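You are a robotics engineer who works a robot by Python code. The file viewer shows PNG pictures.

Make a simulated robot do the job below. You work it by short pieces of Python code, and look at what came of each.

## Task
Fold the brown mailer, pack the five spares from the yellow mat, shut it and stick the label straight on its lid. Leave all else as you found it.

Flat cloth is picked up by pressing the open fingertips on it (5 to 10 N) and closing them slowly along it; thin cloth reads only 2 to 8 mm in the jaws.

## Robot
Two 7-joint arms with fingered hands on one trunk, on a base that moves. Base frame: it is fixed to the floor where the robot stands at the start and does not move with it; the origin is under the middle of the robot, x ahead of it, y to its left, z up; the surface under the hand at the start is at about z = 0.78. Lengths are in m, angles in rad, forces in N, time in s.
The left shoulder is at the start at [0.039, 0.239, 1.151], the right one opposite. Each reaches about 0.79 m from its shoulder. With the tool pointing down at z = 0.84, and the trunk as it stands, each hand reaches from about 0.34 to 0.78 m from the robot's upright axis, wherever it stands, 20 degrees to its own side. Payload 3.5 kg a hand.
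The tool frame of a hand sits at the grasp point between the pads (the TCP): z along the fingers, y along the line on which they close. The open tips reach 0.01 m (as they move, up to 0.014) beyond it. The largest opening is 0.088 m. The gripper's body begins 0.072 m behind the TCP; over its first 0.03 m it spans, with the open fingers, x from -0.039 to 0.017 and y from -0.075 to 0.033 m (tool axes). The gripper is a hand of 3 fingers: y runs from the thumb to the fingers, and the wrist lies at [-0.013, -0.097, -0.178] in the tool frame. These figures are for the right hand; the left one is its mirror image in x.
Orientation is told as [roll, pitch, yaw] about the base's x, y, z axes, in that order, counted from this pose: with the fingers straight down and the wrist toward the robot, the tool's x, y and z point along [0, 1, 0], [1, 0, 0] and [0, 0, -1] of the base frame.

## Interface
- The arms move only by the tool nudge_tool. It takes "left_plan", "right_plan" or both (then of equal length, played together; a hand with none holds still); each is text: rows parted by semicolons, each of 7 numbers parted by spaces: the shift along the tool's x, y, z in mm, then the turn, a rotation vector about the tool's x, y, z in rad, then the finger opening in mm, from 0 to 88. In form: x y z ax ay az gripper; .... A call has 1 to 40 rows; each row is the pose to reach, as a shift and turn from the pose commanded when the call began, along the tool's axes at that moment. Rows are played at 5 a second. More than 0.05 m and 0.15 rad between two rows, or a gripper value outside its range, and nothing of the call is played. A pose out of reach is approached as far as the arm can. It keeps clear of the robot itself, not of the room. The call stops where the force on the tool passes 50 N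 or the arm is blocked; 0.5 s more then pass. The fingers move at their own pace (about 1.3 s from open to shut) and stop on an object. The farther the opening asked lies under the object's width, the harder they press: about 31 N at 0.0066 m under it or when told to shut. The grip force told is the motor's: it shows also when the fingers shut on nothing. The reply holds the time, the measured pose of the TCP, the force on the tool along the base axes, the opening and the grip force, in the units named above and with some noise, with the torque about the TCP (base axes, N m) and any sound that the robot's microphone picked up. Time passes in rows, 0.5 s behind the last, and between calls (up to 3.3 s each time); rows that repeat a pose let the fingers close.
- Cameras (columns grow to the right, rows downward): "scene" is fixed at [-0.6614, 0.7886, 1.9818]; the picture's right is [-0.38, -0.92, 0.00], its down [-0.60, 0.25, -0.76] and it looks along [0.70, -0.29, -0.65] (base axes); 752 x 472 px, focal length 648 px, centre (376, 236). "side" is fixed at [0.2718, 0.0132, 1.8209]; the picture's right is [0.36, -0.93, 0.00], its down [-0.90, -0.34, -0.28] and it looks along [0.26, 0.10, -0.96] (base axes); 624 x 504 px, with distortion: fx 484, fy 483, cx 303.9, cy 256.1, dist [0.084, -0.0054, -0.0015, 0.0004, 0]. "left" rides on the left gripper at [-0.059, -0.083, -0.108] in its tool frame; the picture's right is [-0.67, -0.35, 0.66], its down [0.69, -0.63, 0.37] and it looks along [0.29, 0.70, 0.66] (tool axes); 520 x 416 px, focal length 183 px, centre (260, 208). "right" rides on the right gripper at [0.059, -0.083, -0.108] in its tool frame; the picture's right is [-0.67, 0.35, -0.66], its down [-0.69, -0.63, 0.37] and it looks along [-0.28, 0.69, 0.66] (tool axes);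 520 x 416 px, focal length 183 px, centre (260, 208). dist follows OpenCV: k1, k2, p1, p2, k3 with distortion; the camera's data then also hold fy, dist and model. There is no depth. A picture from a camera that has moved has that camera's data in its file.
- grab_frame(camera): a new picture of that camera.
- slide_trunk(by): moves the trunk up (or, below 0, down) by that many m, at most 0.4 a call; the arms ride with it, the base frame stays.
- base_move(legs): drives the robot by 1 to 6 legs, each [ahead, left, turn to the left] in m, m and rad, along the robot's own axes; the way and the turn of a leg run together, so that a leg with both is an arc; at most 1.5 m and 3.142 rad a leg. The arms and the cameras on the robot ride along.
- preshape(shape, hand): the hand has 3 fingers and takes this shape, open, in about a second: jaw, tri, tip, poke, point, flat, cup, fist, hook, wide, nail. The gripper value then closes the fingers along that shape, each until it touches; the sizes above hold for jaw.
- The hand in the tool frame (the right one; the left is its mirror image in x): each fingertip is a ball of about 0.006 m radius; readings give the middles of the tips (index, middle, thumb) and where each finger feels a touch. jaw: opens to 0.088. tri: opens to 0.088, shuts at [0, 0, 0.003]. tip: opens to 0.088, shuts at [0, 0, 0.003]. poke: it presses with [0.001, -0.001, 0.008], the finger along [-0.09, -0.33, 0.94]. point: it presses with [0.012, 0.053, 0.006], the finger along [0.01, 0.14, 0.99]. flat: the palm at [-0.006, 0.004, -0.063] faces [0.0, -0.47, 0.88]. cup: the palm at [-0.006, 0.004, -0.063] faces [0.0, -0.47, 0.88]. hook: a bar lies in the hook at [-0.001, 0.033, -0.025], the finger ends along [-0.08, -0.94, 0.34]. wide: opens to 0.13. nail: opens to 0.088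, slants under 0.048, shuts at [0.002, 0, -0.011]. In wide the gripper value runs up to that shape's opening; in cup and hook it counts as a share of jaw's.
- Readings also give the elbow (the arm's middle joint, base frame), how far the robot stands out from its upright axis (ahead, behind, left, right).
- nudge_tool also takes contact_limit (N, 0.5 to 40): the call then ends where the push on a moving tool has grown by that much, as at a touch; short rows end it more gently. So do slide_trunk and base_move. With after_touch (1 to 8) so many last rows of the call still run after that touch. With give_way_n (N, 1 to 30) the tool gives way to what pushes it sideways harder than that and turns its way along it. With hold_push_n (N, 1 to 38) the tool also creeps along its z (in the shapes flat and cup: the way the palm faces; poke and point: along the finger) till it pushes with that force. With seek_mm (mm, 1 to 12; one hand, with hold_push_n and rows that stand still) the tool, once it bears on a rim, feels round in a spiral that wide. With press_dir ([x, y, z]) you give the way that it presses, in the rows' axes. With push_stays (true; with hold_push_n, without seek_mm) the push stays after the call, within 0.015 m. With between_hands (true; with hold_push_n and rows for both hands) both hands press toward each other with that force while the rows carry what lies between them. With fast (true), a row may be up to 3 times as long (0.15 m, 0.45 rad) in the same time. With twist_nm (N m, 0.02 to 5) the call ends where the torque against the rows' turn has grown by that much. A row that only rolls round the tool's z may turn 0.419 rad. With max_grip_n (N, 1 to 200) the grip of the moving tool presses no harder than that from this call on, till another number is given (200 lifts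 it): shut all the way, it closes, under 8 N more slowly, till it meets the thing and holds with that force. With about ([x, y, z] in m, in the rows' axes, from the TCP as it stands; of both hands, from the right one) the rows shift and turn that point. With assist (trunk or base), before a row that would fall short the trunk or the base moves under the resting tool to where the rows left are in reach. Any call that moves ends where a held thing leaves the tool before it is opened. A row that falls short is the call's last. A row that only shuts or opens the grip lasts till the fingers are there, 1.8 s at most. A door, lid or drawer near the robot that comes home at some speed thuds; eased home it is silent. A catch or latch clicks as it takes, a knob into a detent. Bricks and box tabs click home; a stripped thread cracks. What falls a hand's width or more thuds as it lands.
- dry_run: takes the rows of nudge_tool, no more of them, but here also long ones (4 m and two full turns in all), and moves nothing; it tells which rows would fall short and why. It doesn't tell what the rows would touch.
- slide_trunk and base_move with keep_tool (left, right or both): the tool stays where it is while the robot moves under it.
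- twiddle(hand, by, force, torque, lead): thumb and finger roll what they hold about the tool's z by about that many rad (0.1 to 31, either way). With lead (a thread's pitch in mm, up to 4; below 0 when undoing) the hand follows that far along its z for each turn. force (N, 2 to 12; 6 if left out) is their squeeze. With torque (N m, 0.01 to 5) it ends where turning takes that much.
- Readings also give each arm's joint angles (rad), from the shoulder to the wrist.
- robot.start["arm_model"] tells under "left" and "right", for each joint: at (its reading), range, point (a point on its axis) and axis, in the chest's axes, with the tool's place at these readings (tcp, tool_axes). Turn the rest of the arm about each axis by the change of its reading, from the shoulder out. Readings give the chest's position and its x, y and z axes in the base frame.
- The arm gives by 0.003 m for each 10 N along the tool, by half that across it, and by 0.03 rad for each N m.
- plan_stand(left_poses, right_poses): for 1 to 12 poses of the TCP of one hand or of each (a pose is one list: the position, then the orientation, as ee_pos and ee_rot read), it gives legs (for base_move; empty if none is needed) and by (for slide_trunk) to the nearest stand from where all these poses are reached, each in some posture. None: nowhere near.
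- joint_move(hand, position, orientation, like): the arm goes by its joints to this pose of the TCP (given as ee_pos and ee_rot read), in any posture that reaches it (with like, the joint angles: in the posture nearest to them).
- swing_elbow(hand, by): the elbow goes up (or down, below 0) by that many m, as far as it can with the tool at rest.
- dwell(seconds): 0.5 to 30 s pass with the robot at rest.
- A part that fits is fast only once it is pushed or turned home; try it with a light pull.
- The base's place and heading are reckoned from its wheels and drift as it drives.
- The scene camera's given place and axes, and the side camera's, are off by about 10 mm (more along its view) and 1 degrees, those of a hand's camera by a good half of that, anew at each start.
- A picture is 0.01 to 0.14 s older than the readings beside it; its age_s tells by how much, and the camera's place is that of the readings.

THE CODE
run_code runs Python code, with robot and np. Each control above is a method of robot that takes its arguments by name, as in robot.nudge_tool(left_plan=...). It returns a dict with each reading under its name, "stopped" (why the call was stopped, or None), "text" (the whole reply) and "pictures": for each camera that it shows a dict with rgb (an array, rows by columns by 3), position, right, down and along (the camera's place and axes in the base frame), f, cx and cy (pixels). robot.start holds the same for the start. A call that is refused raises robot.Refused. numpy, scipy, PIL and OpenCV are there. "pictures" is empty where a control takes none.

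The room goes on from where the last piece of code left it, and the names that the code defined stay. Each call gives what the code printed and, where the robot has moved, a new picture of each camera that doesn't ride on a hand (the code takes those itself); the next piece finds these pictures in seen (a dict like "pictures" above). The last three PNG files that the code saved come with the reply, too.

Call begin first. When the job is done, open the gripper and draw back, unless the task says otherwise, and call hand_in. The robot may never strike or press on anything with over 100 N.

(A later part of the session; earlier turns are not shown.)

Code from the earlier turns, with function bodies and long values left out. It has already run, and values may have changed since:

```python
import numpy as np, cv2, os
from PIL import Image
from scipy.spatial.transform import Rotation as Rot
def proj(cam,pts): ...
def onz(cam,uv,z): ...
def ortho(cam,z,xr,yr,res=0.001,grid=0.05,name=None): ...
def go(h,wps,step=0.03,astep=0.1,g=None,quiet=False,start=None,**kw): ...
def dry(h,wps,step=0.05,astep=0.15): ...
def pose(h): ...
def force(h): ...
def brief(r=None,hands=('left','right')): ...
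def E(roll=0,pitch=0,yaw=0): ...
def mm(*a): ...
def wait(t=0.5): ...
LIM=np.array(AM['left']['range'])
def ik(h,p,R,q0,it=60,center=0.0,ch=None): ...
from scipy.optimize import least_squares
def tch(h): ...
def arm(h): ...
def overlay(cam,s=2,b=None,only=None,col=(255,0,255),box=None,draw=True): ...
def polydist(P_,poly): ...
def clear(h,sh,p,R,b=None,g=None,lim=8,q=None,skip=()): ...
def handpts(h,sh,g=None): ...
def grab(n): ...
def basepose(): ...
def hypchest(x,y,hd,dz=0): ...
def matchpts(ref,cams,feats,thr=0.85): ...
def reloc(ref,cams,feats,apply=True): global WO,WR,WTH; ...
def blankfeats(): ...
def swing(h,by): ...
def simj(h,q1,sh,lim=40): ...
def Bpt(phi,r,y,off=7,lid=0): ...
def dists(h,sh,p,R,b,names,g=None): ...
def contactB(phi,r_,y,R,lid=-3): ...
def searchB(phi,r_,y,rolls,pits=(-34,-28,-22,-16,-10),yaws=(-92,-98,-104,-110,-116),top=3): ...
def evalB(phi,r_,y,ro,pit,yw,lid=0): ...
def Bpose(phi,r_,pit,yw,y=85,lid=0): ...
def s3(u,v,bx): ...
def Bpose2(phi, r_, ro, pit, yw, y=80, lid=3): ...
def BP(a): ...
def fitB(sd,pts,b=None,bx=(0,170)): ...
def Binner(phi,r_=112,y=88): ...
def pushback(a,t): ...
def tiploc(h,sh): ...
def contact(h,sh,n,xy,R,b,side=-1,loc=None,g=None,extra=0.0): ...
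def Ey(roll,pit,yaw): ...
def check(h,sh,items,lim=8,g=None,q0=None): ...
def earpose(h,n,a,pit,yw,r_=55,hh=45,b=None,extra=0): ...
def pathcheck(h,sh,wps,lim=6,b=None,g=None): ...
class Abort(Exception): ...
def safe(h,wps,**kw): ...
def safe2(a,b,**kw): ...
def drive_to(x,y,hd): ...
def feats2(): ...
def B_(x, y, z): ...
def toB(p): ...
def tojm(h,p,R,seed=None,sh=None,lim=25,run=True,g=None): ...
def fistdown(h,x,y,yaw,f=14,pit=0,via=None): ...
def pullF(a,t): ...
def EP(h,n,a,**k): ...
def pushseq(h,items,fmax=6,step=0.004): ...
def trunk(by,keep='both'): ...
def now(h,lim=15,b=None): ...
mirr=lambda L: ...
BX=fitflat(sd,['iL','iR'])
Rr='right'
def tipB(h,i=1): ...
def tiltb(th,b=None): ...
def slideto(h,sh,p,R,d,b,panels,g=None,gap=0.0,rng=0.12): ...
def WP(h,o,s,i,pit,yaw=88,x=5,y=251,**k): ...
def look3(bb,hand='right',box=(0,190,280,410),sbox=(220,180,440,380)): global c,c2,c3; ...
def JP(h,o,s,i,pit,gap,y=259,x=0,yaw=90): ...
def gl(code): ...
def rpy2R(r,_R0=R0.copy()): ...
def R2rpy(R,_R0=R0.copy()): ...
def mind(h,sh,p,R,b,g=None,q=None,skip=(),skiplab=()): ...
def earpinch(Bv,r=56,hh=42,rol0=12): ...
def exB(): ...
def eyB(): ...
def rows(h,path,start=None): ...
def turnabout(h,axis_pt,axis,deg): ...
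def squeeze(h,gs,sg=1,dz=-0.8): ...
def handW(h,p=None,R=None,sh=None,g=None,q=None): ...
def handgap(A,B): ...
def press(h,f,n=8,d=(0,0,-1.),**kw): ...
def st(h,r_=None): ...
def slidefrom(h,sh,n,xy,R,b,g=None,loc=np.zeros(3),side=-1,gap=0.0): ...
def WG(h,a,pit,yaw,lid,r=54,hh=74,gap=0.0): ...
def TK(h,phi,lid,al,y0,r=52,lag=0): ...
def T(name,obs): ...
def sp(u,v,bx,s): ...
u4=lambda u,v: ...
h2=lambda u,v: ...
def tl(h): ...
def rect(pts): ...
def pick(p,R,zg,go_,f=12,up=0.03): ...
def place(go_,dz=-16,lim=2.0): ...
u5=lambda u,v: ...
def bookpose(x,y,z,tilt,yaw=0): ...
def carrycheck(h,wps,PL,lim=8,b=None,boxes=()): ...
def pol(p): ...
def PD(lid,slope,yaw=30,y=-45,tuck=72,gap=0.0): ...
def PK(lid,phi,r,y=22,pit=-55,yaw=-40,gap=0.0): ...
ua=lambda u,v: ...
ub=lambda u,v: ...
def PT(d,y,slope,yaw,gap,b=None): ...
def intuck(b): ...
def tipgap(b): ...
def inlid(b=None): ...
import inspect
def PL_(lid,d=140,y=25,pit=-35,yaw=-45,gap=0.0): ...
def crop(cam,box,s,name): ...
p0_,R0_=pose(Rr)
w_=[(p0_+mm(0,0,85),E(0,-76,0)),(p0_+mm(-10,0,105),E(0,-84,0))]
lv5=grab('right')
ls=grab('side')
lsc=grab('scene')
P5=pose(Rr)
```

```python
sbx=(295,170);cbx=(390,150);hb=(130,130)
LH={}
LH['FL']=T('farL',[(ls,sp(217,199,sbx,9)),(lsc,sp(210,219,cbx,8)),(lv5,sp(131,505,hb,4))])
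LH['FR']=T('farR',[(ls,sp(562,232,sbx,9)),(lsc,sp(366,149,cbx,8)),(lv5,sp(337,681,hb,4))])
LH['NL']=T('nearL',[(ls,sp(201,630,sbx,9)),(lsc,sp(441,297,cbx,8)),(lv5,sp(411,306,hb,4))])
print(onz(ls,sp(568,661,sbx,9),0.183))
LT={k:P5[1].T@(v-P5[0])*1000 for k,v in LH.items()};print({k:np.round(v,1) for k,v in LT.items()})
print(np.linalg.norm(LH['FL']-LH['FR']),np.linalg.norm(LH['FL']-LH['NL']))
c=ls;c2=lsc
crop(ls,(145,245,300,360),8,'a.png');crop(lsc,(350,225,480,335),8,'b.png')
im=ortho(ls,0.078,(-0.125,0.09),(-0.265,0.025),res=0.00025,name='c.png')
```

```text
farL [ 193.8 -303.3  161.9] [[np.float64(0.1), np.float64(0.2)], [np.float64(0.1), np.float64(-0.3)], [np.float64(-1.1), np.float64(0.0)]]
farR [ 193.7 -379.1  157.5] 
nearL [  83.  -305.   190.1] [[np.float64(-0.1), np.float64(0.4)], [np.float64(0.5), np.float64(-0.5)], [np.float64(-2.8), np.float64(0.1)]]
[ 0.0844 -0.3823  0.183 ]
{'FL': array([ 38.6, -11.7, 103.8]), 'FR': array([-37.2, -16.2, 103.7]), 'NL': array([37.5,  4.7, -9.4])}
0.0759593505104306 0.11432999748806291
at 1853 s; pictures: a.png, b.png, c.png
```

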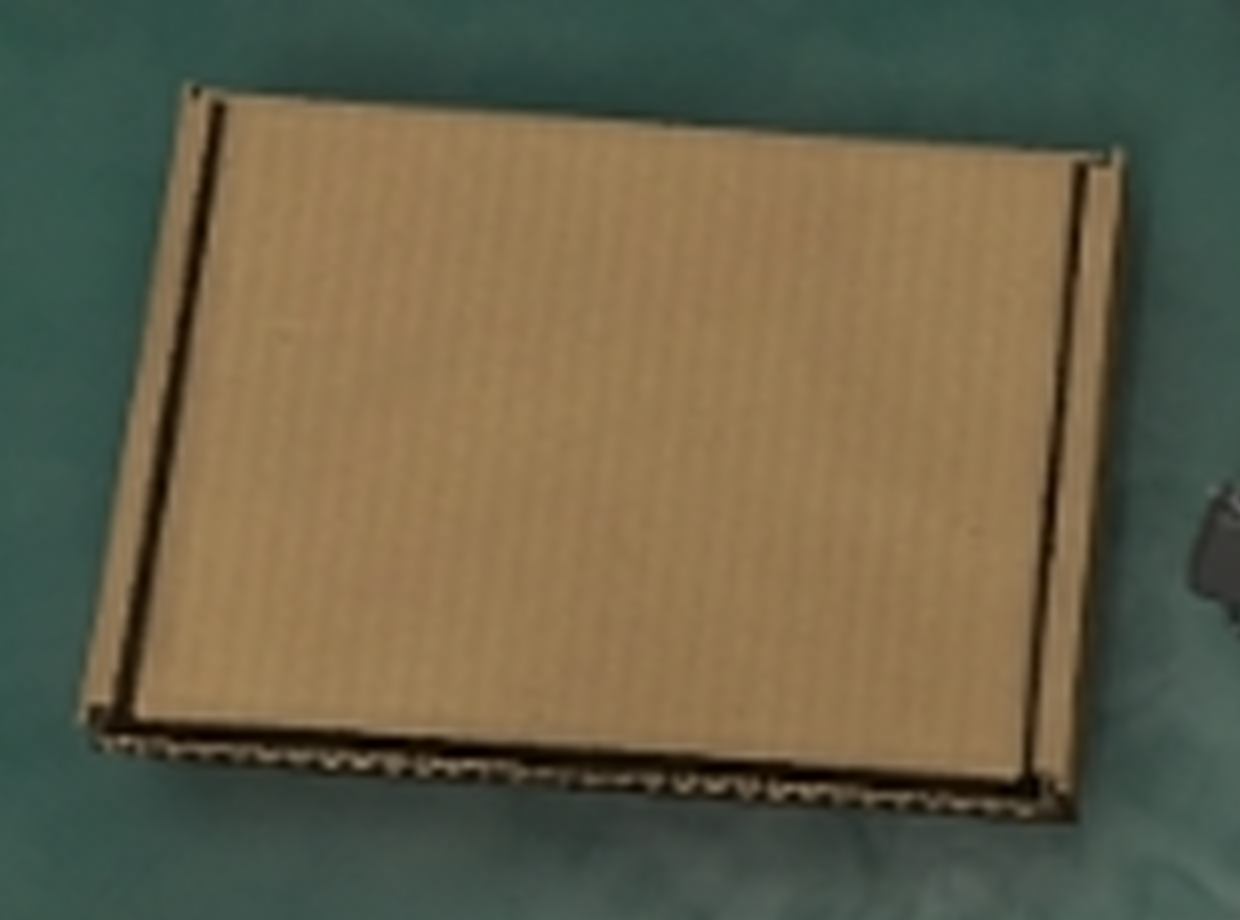

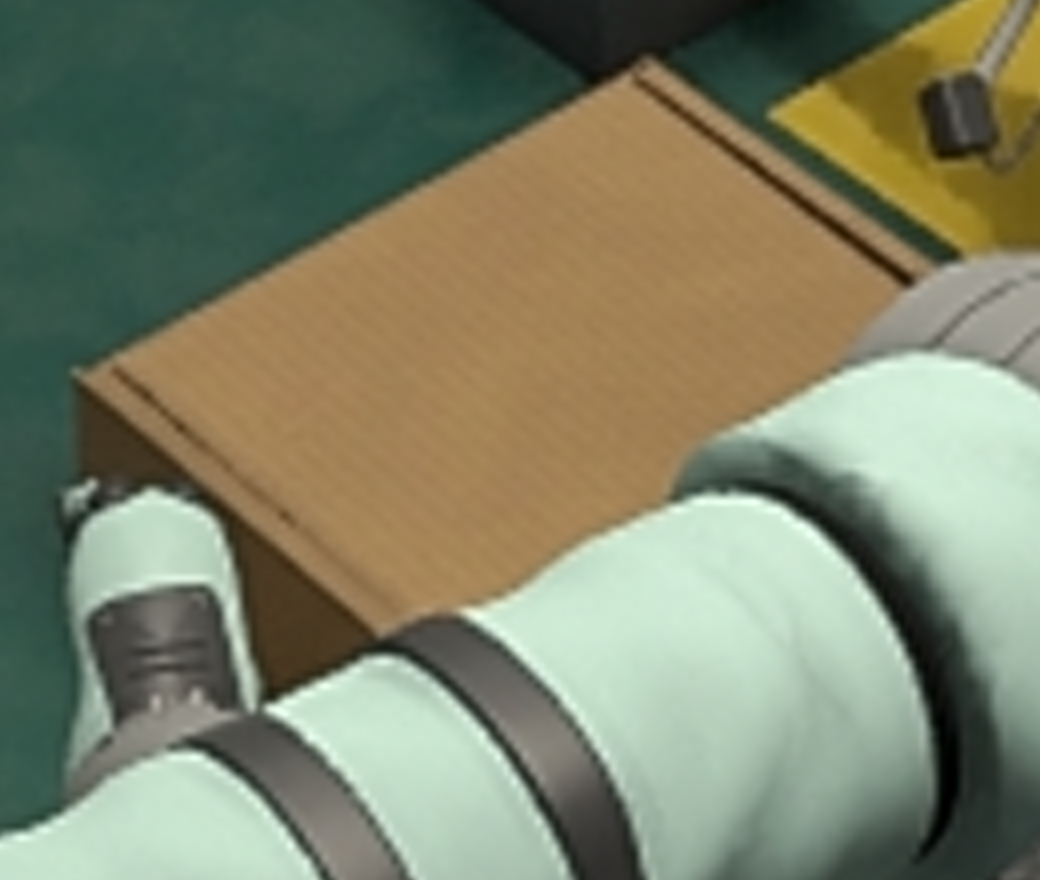

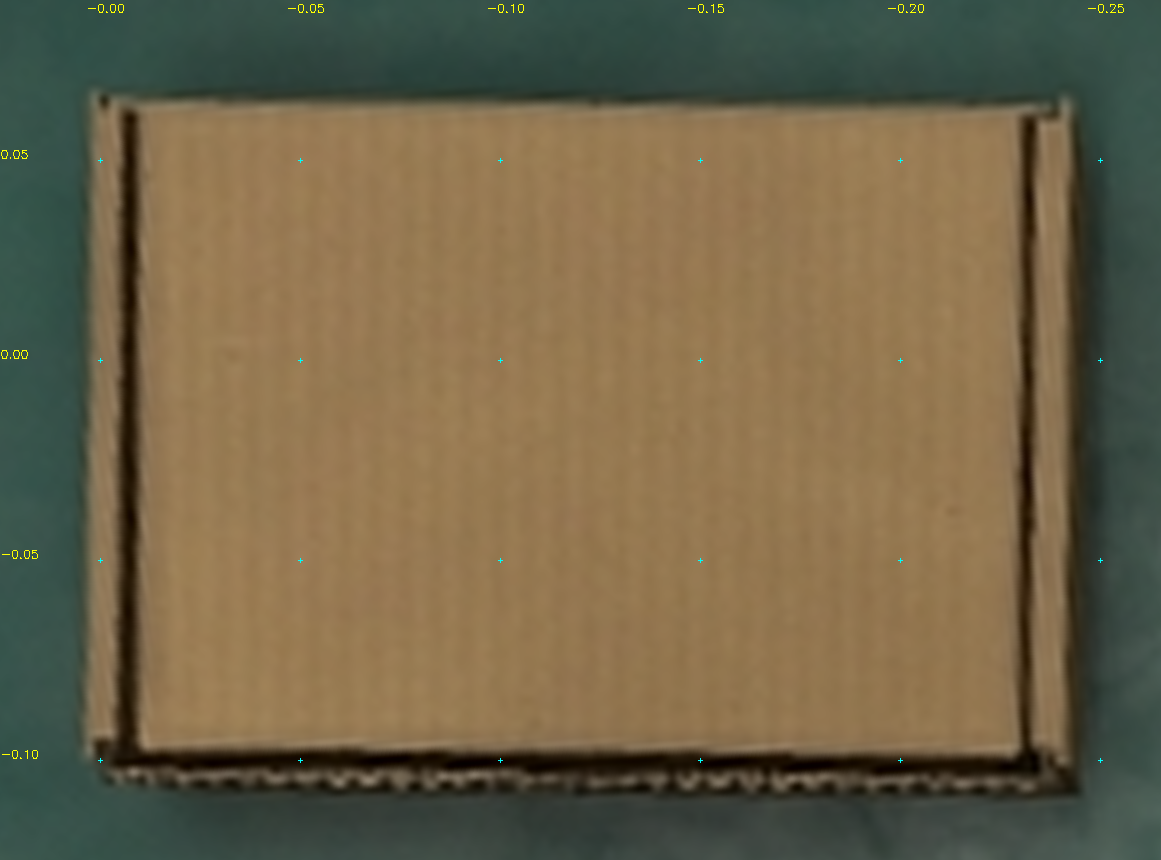

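```python
BX['yaw']=-0.2;BX['x']=-18.8;BX['y']=-120.1
def lidz(X): return 74.5+(X+78)*0.053
FLt,FRt,NLt=[LT[k]/1000 for k in('FL','FR','NL')]
def labframe(FLt,FRt,NLt):
    ey=FLt-FRt;ey/=np.linalg.norm(ey);ex=FLt-NLt;ex-=ey*(ex@ey);ex/=np.linalg.norm(ex)
    return np.stack([ex,ey,np.cross(ex,ey)],1),(FLt+FRt)/2
Rlab,flab=labframe(FLt,FRt,NLt)
def lay(alpha,gap,X=40.5,Y=-141,yaw=-0.2):
    Rw=Rot.from_euler('z',yaw,degrees=True).as_matrix()@Rot.from_euler('y',alpha,degrees=True).as_matrix()
    R=Rw@Rlab.T;return mm(X,Y,lidz(X)+gap)-R@flab,R
for a in (25,30,35):
    p,R=lay(a,0);print(a,np.round(p*1000,1),np.round(np.degrees(R2rpy(R)),1),'|',clear(Rr,'jaw',p,R,g=0,lim=15))
    p2=mm(-62,-141,92);print('   low',clear(Rr,'jaw',p2,R,g=0,lim=15))
    print(dry(Rr,[lay(a,70),(p,R),(p2,R)])[:400])
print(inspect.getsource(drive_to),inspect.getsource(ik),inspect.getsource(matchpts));print(LIM)
```

```text
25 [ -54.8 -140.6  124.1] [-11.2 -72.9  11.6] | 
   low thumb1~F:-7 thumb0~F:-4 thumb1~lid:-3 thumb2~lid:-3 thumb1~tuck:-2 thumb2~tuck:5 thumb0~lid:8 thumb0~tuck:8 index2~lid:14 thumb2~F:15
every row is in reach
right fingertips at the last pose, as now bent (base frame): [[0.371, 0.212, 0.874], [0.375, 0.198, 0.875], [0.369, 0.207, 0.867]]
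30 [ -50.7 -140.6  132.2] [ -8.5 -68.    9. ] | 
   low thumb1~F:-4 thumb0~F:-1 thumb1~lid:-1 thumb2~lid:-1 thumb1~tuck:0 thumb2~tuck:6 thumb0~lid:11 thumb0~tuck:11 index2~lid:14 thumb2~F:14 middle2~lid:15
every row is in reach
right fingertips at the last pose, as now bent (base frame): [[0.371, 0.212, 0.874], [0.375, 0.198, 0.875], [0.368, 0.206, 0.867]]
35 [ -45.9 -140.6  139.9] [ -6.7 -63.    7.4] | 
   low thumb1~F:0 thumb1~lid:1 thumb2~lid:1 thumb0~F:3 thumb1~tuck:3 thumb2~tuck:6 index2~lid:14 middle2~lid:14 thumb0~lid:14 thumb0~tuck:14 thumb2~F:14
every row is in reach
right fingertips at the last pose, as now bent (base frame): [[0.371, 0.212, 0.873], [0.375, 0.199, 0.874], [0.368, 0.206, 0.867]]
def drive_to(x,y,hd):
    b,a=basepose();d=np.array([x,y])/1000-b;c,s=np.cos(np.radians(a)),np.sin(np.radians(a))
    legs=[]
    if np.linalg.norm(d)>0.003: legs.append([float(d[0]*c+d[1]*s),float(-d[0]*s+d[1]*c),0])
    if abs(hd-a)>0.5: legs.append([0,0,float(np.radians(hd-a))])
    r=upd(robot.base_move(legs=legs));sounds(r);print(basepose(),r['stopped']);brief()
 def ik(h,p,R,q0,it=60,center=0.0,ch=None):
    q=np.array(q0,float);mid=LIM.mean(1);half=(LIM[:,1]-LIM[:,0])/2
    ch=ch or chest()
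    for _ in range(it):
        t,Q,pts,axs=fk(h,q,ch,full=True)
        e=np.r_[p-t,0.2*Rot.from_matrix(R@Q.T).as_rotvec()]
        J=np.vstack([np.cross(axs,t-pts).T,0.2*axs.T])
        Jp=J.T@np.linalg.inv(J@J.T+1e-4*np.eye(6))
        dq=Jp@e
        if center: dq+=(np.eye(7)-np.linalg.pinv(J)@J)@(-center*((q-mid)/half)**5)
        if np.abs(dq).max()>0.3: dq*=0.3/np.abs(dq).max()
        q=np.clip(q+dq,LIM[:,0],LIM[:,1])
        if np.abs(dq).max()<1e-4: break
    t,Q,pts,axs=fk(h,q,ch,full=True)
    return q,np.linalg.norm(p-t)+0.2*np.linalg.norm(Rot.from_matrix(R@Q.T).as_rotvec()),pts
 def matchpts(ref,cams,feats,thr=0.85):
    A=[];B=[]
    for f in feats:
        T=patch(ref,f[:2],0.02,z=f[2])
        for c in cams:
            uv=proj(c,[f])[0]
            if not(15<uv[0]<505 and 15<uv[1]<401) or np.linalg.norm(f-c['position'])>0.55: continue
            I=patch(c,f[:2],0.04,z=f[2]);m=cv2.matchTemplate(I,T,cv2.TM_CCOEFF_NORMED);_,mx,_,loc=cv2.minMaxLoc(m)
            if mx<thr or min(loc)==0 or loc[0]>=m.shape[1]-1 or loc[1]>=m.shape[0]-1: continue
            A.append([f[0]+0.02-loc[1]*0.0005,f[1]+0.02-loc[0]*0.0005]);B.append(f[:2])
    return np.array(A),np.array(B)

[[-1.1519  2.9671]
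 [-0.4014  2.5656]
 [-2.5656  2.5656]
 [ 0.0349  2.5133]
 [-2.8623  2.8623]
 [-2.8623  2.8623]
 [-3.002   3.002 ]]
at 1853 s; pictures: scene, side
```

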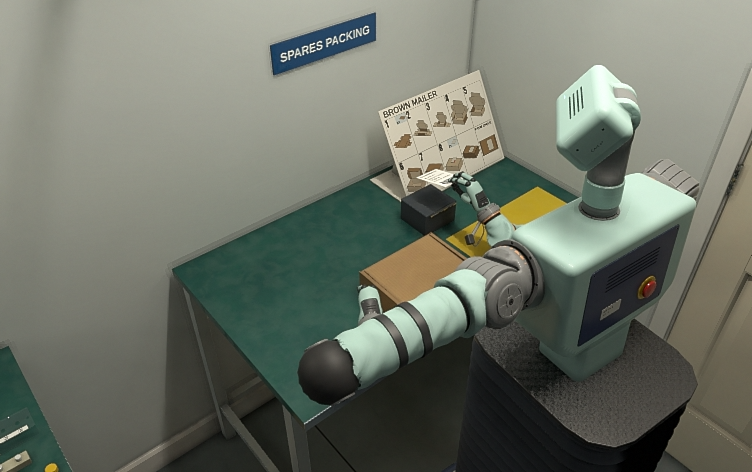

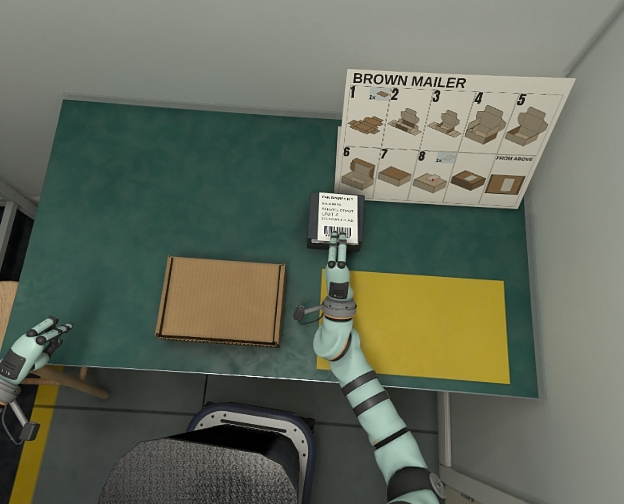

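```python
pA,RA=lay(30,35)
w_=[(mm(0,-330,200),E(0,-76,0)),(mm(-45,-230,195),RA),(pA+mm(0,0,20),RA),(pA,RA)]
print(dry(Rr,w_)[:100],pathcheck(Rr,'jaw',w_,lim=12,g=0))
r=safe(Rr,w_,step=0.012,astep=0.03);wait(1.0);arm(Rr);print(tl(Rr),tch(Rr))
def labpts(): 
    p,R=pose(Rr);f=p+R@flab;Rw=R@Rlab
    return np.array([f+Rw@mm(x,y,0) for x,y in((0,38.5),(0,-38.5),(-115,-38.5),(-115,38.5))])
TGT=np.array([mm(x,y,lidz(x)) for x,y in((40.5,-102.5),(40.5,-179.5),(-74.5,-179.5),(-74.5,-102.5))])
def crop2(cam,box,s,name,polys=()):
    im=overlay(cam,s,draw=False).copy()
    for P_,col in polys:
        uv=(proj(cam,P_)+0.5)*s-0.5
        for q_ in uv: cv2.drawMarker(im,tuple(np.round(q_).astype(int)),col,cv2.MARKER_CROSS,9,1)
    Image.fromarray(im[box[1]*s:box[3]*s,box[0]*s:box[2]*s]).save(name)
def looklab(pl=None):
    global ls,lsc,lv5,P5
    lv5=grab('right');ls=grab('side');lsc=grab('scene');P5=pose(Rr)
    pl=pl if pl is not None else [(labpts(),(255,0,255)),(TGT,(0,255,255))]
    crop2(lv5,(130,130,390,340),4,'a.png',pl);crop2(ls,(180,245,300,355),9,'b.png',pl);crop2(lsc,(365,215,480,315),9,'c.png',pl)
looklab()
```

```text
every row is in reach
right fingertips at the last pose, as now bent (base frame): [[0.381, 0.215, 0 0
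right p [ -49.5 -139.5  168.8] rpy [ -8.9 -68.2   9.1] F [-0.5 -0.  -0.4] w 0.0 gf 8.1
right q [0.056, 0.063, -0.942, 1.782, -1.518, -0.976, 1.813] elbow [-436. -379.  130.] wrist [-252. -159.  144.]
[[ 5.2  4.2  3.4]
 [-8.9  3.9  3.2]
 [-0.3 -4.2  2.1]] [[0.0052, -0.0006, 0.0034], [-0.0085, 0.0001, 0.003], [-0.0001, -0.0001, 0.0018]]
at 1860 s; pictures: scene, side, a.png, b.png, c.png
```

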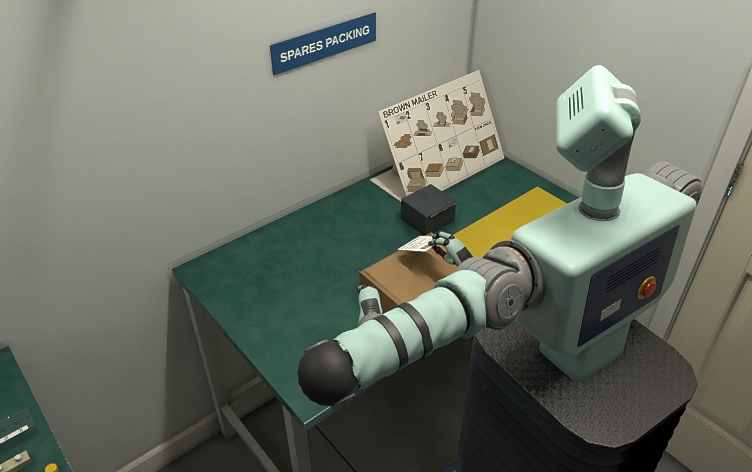

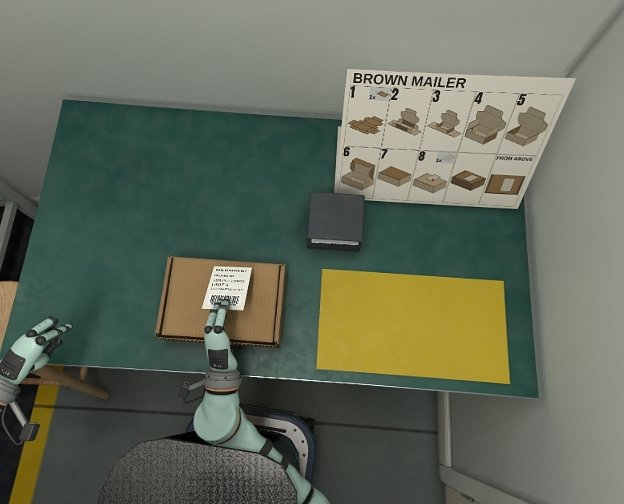

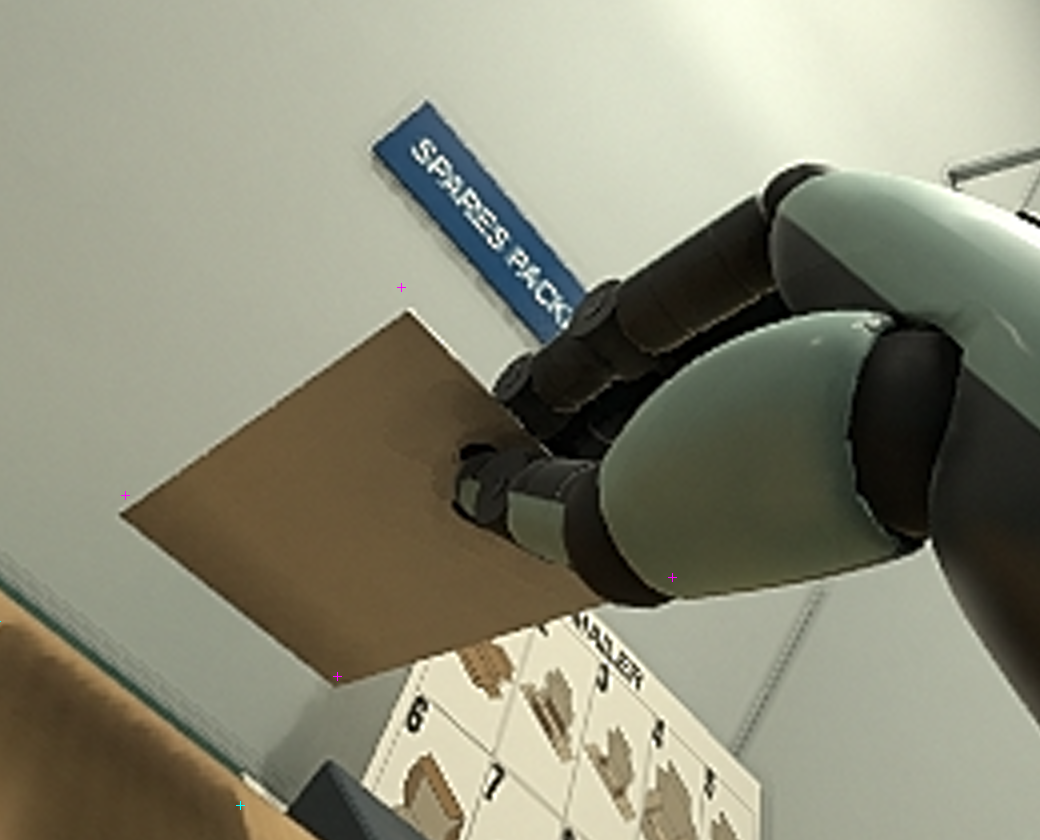

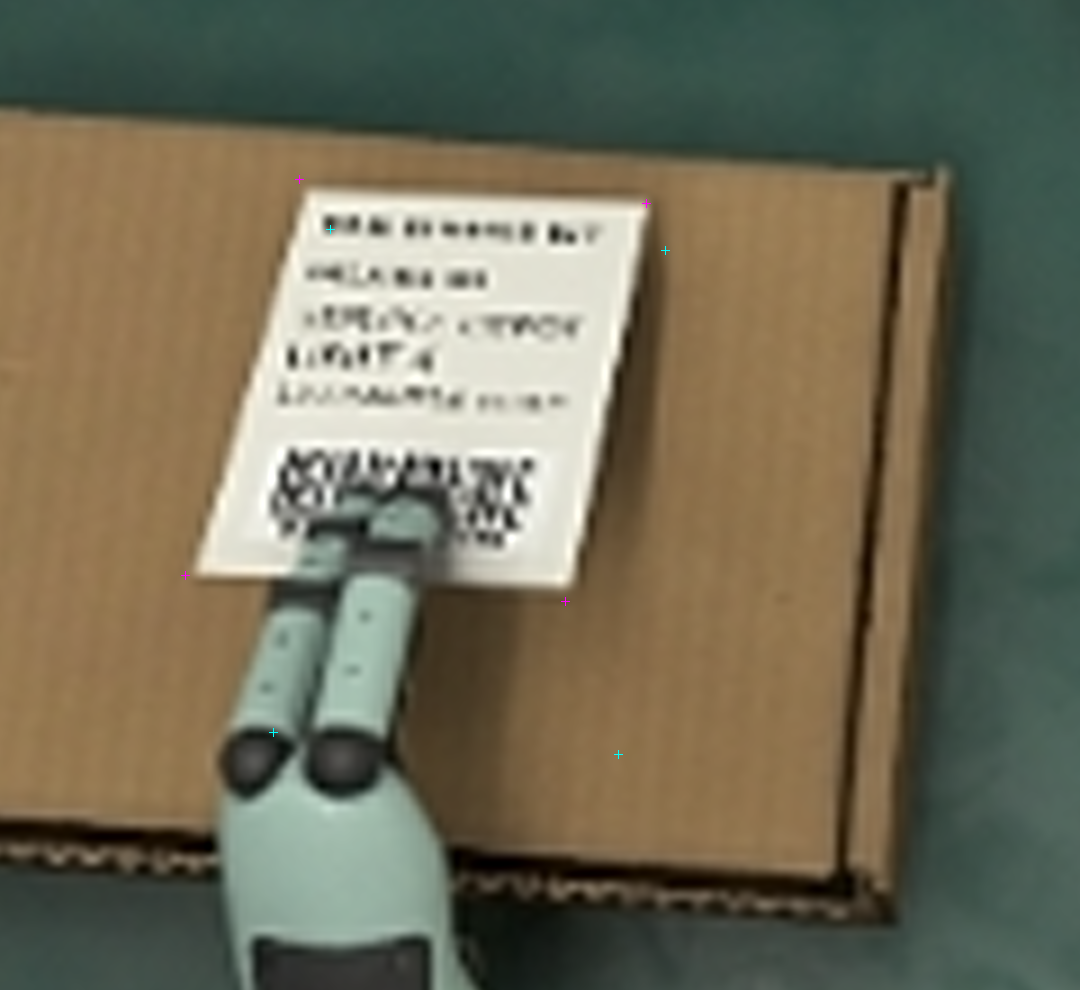

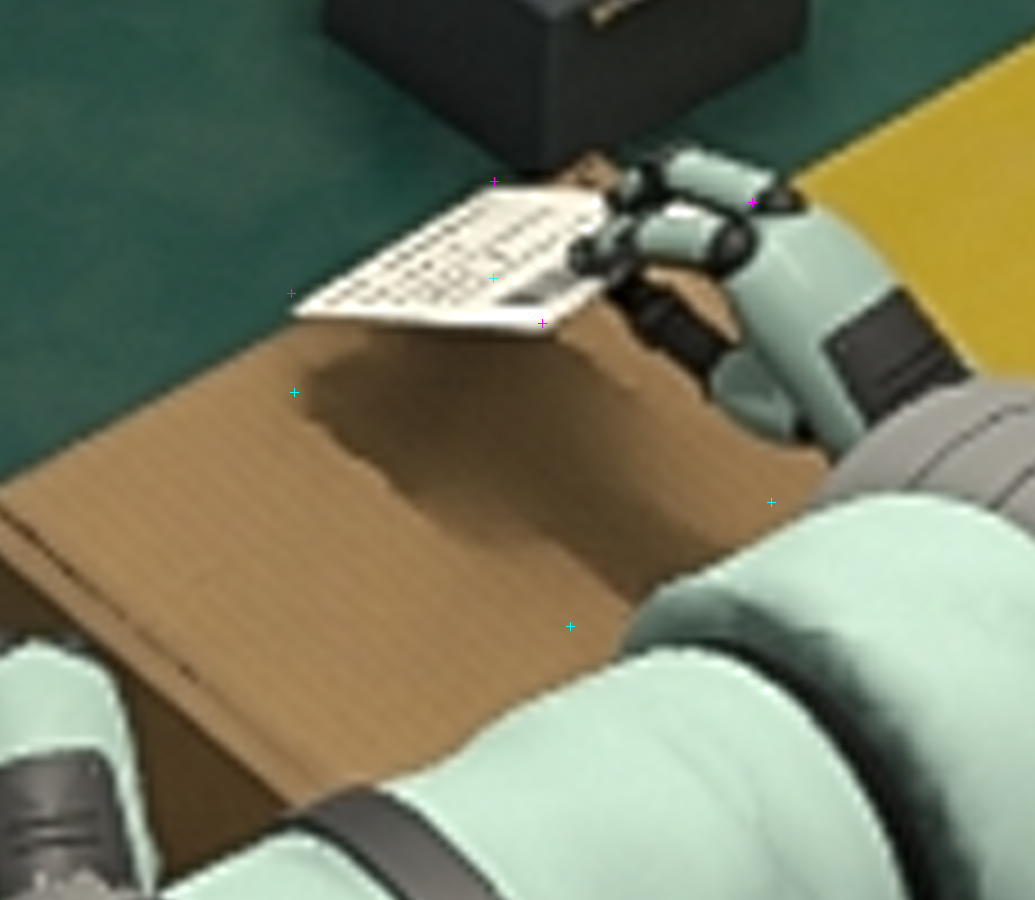

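```python
sbx=(180,245);cbx=(365,215);hb=(130,130)
def labfit(obs):
    # rigid 114.5 x 76.5 rectangle; obs: (cam,corner,uv,weight)
    C={'FL':(0,38.3),'FR':(0,-38.3),'NR':(-114.5,-38.3),'NL':(-114.5,38.3)}
    def f(x):
        Rw=Rot.from_euler('xyz',x[3:],degrees=True).as_matrix()
        return np.concatenate([(proj(c_,x[:3]/1000+Rw@mm(*C[k],0))[0]-np.array(uv))*w for c_,k,uv,w in obs])
    s=least_squares(f,[40,-141,100,0,30,0]);print('far mid',np.round(s.x[:3],1),'roll,slope,yaw',np.round(s.x[3:],1),'res',np.round(s.fun,1));return s.x
x_=labfit([(ls,'FL',sp(306,188,sbx,9),1),(ls,'FR',sp(651,202,sbx,9),1),(ls,'NR',sp(573,589,sbx,9),1),(ls,'NL',sp(192,575,sbx,9),1),
 (lsc,'FL',sp(290,315,cbx,9),1),(lsc,'FR',sp(492,186,cbx,9),1),(lsc,'NL',sp(544,332,cbx,9),1),
 (lv5,'FL',sp(120,514,hb,4),.3),(lv5,'FR',sp(336,687,hb,4),.3),(lv5,'NL',sp(408,310,hb,4),.3)])
print(np.round(P5[0]*1000,1))
```

```text
far mid [  41.5 -140.8  114. ] roll,slope,yaw [-2.2 31.2  0.1] res [-0.   0.3 -0.2  0.1 -0.   0.1  0.5  0.1  0.6 -0.9  0.1 -0.1  0.1 -0.5 -0.7 -0.1 -0.3 -0.2 -1.  -0.3]
[ -49.6 -139.4  168.8]
at 1860 s; pictures: none, as the robot has not moved
```

```python
def setlab(x_,P):
    global Rlab,flab
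    Rlab=P[1].T@Rot.from_euler('xyz',x_[3:],degrees=True).as_matrix();flab=P[1].T@(x_[:3]/1000-P[0])
setlab(x_,P5)
w_=[lay(32,20),lay(32,7)]
r=safe(Rr,w_,step=0.005,astep=0.02);wait(1.0);looklab()
```

```text
right p [ -48.7 -138.7  142.2] rpy [ -3.9 -67.4   3.1] F [ 0.1 -0.1  0. ] w 0.0 gf 8.0
at 1863 s; pictures: scene, side, a.png, b.png, c.png
```

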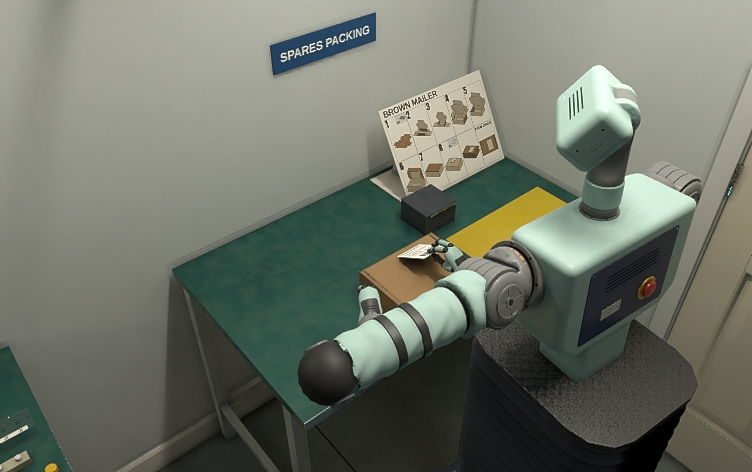

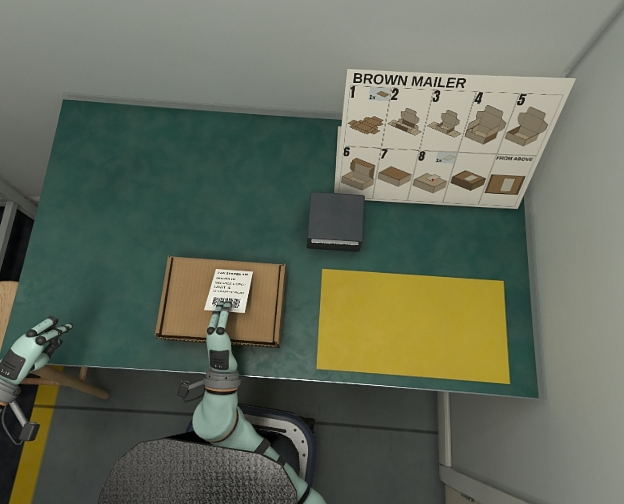

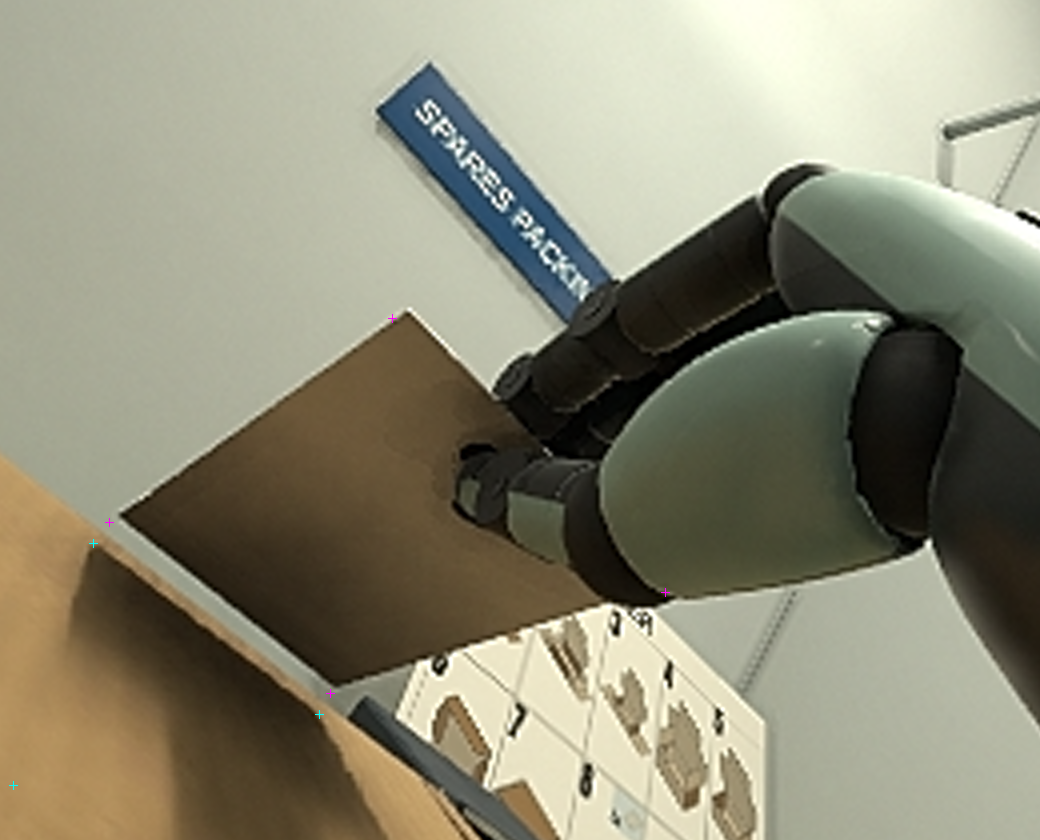

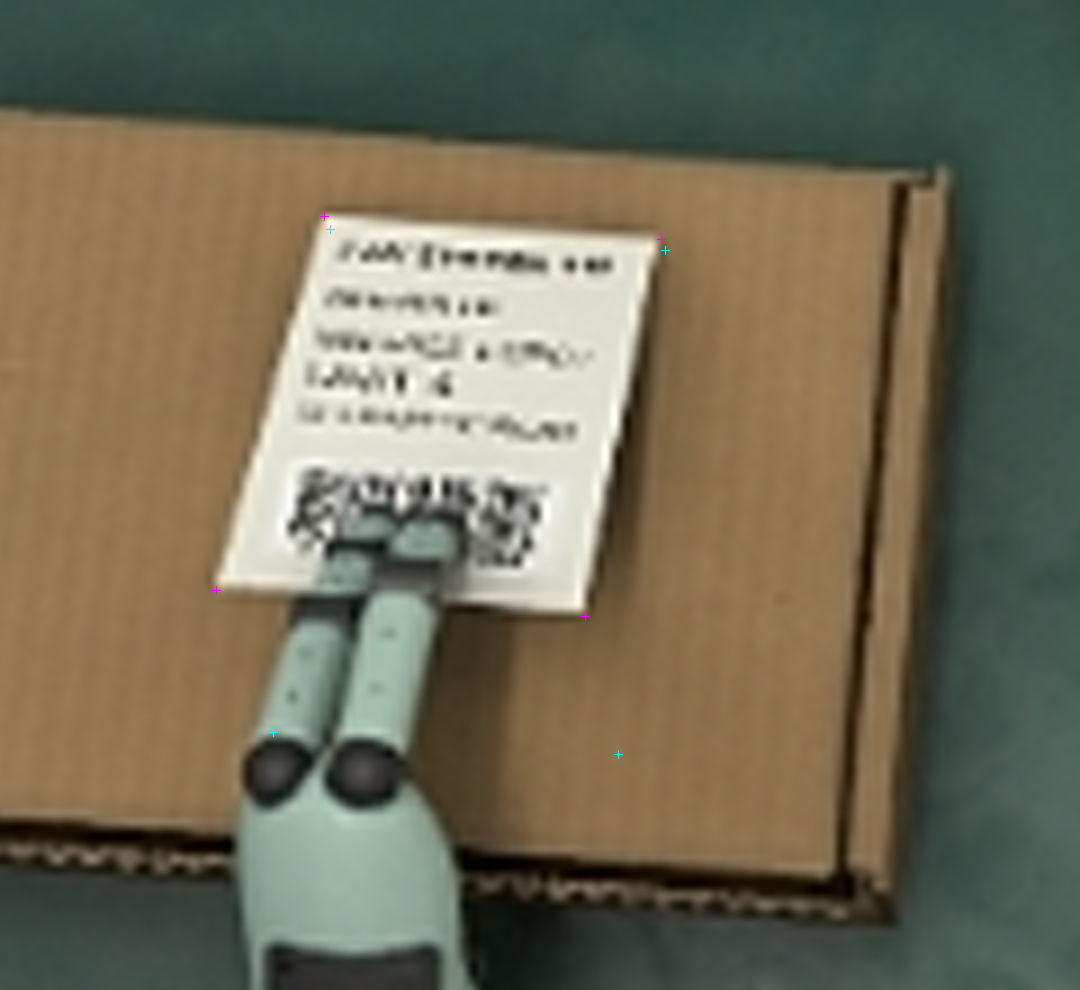

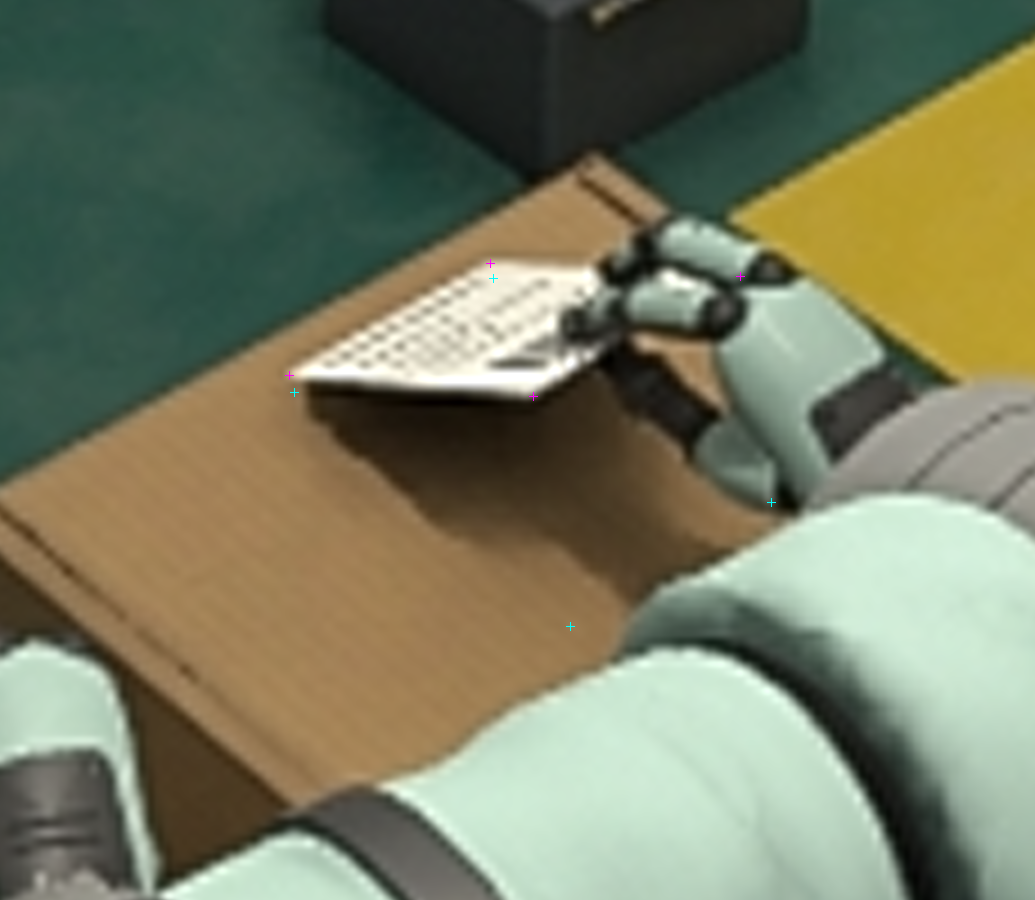

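```python
pT,RT=lay(32,0);far=mm(40.5,-141,lidz(40.5));v=pT-far;rad=np.hypot(v[0],v[2]);ph0=np.degrees(np.arctan2(v[2],-v[0]));print(rad,ph0,v)
def arcp(ph,dth=0,short=0):
    a=np.radians(ph);r_=rad-short/1000
    return far+np.array([-r_*np.cos(a),v[1],r_*np.sin(a)]),Rot.from_euler('y',dth,degrees=True).as_matrix()@RT
for w_ in [lay(32,3),lay(32,0),arcp(28),arcp(24)]:
    r=safe(Rr,[w_],step=0.002,astep=0.02,quiet=True);print(np.round(pose(Rr)[0]*1000,1),np.round(force(Rr),1),tch(Rr))
wait(0.6);looklab([(TGT,(0,255,255))])
```

```text
0.10632384303671996 31.922030036117313 [-0.0902  0.0018  0.0562]
[ -51.2 -138.8  139.8] [0.1 0.1 0.2] [[0.0048, -0.0004, 0.0013], [-0.0088, 0.0005, 0.0026], [-0.0005, -0.0005, 0.0021]]
[ -48.  -139.7  137.9] [-0.2  0.1 -0.4] [[0.0043, 0.0005, 0.0023], [-0.0092, -0.0003, 0.0026], [0.0, -0.0001, 0.0023]]
[ -54.3 -139.6  128.9] [-0.  -0.4 -0.3] [[0.006, -0.0007, 0.0019], [-0.0091, -0.0006, 0.0032], [-0.0004, -0.0013, 0.0019]]
[ -57.  -138.6  125.6] [-0.  -0.4  0.4] [[0.0061, -0.0012, 0.0027], [-0.0091, 0.0003, 0.0019], [-0.0004, -0.0011, 0.0027]]
at 1867 s; pictures: scene, side, a.png, b.png, c.png
```

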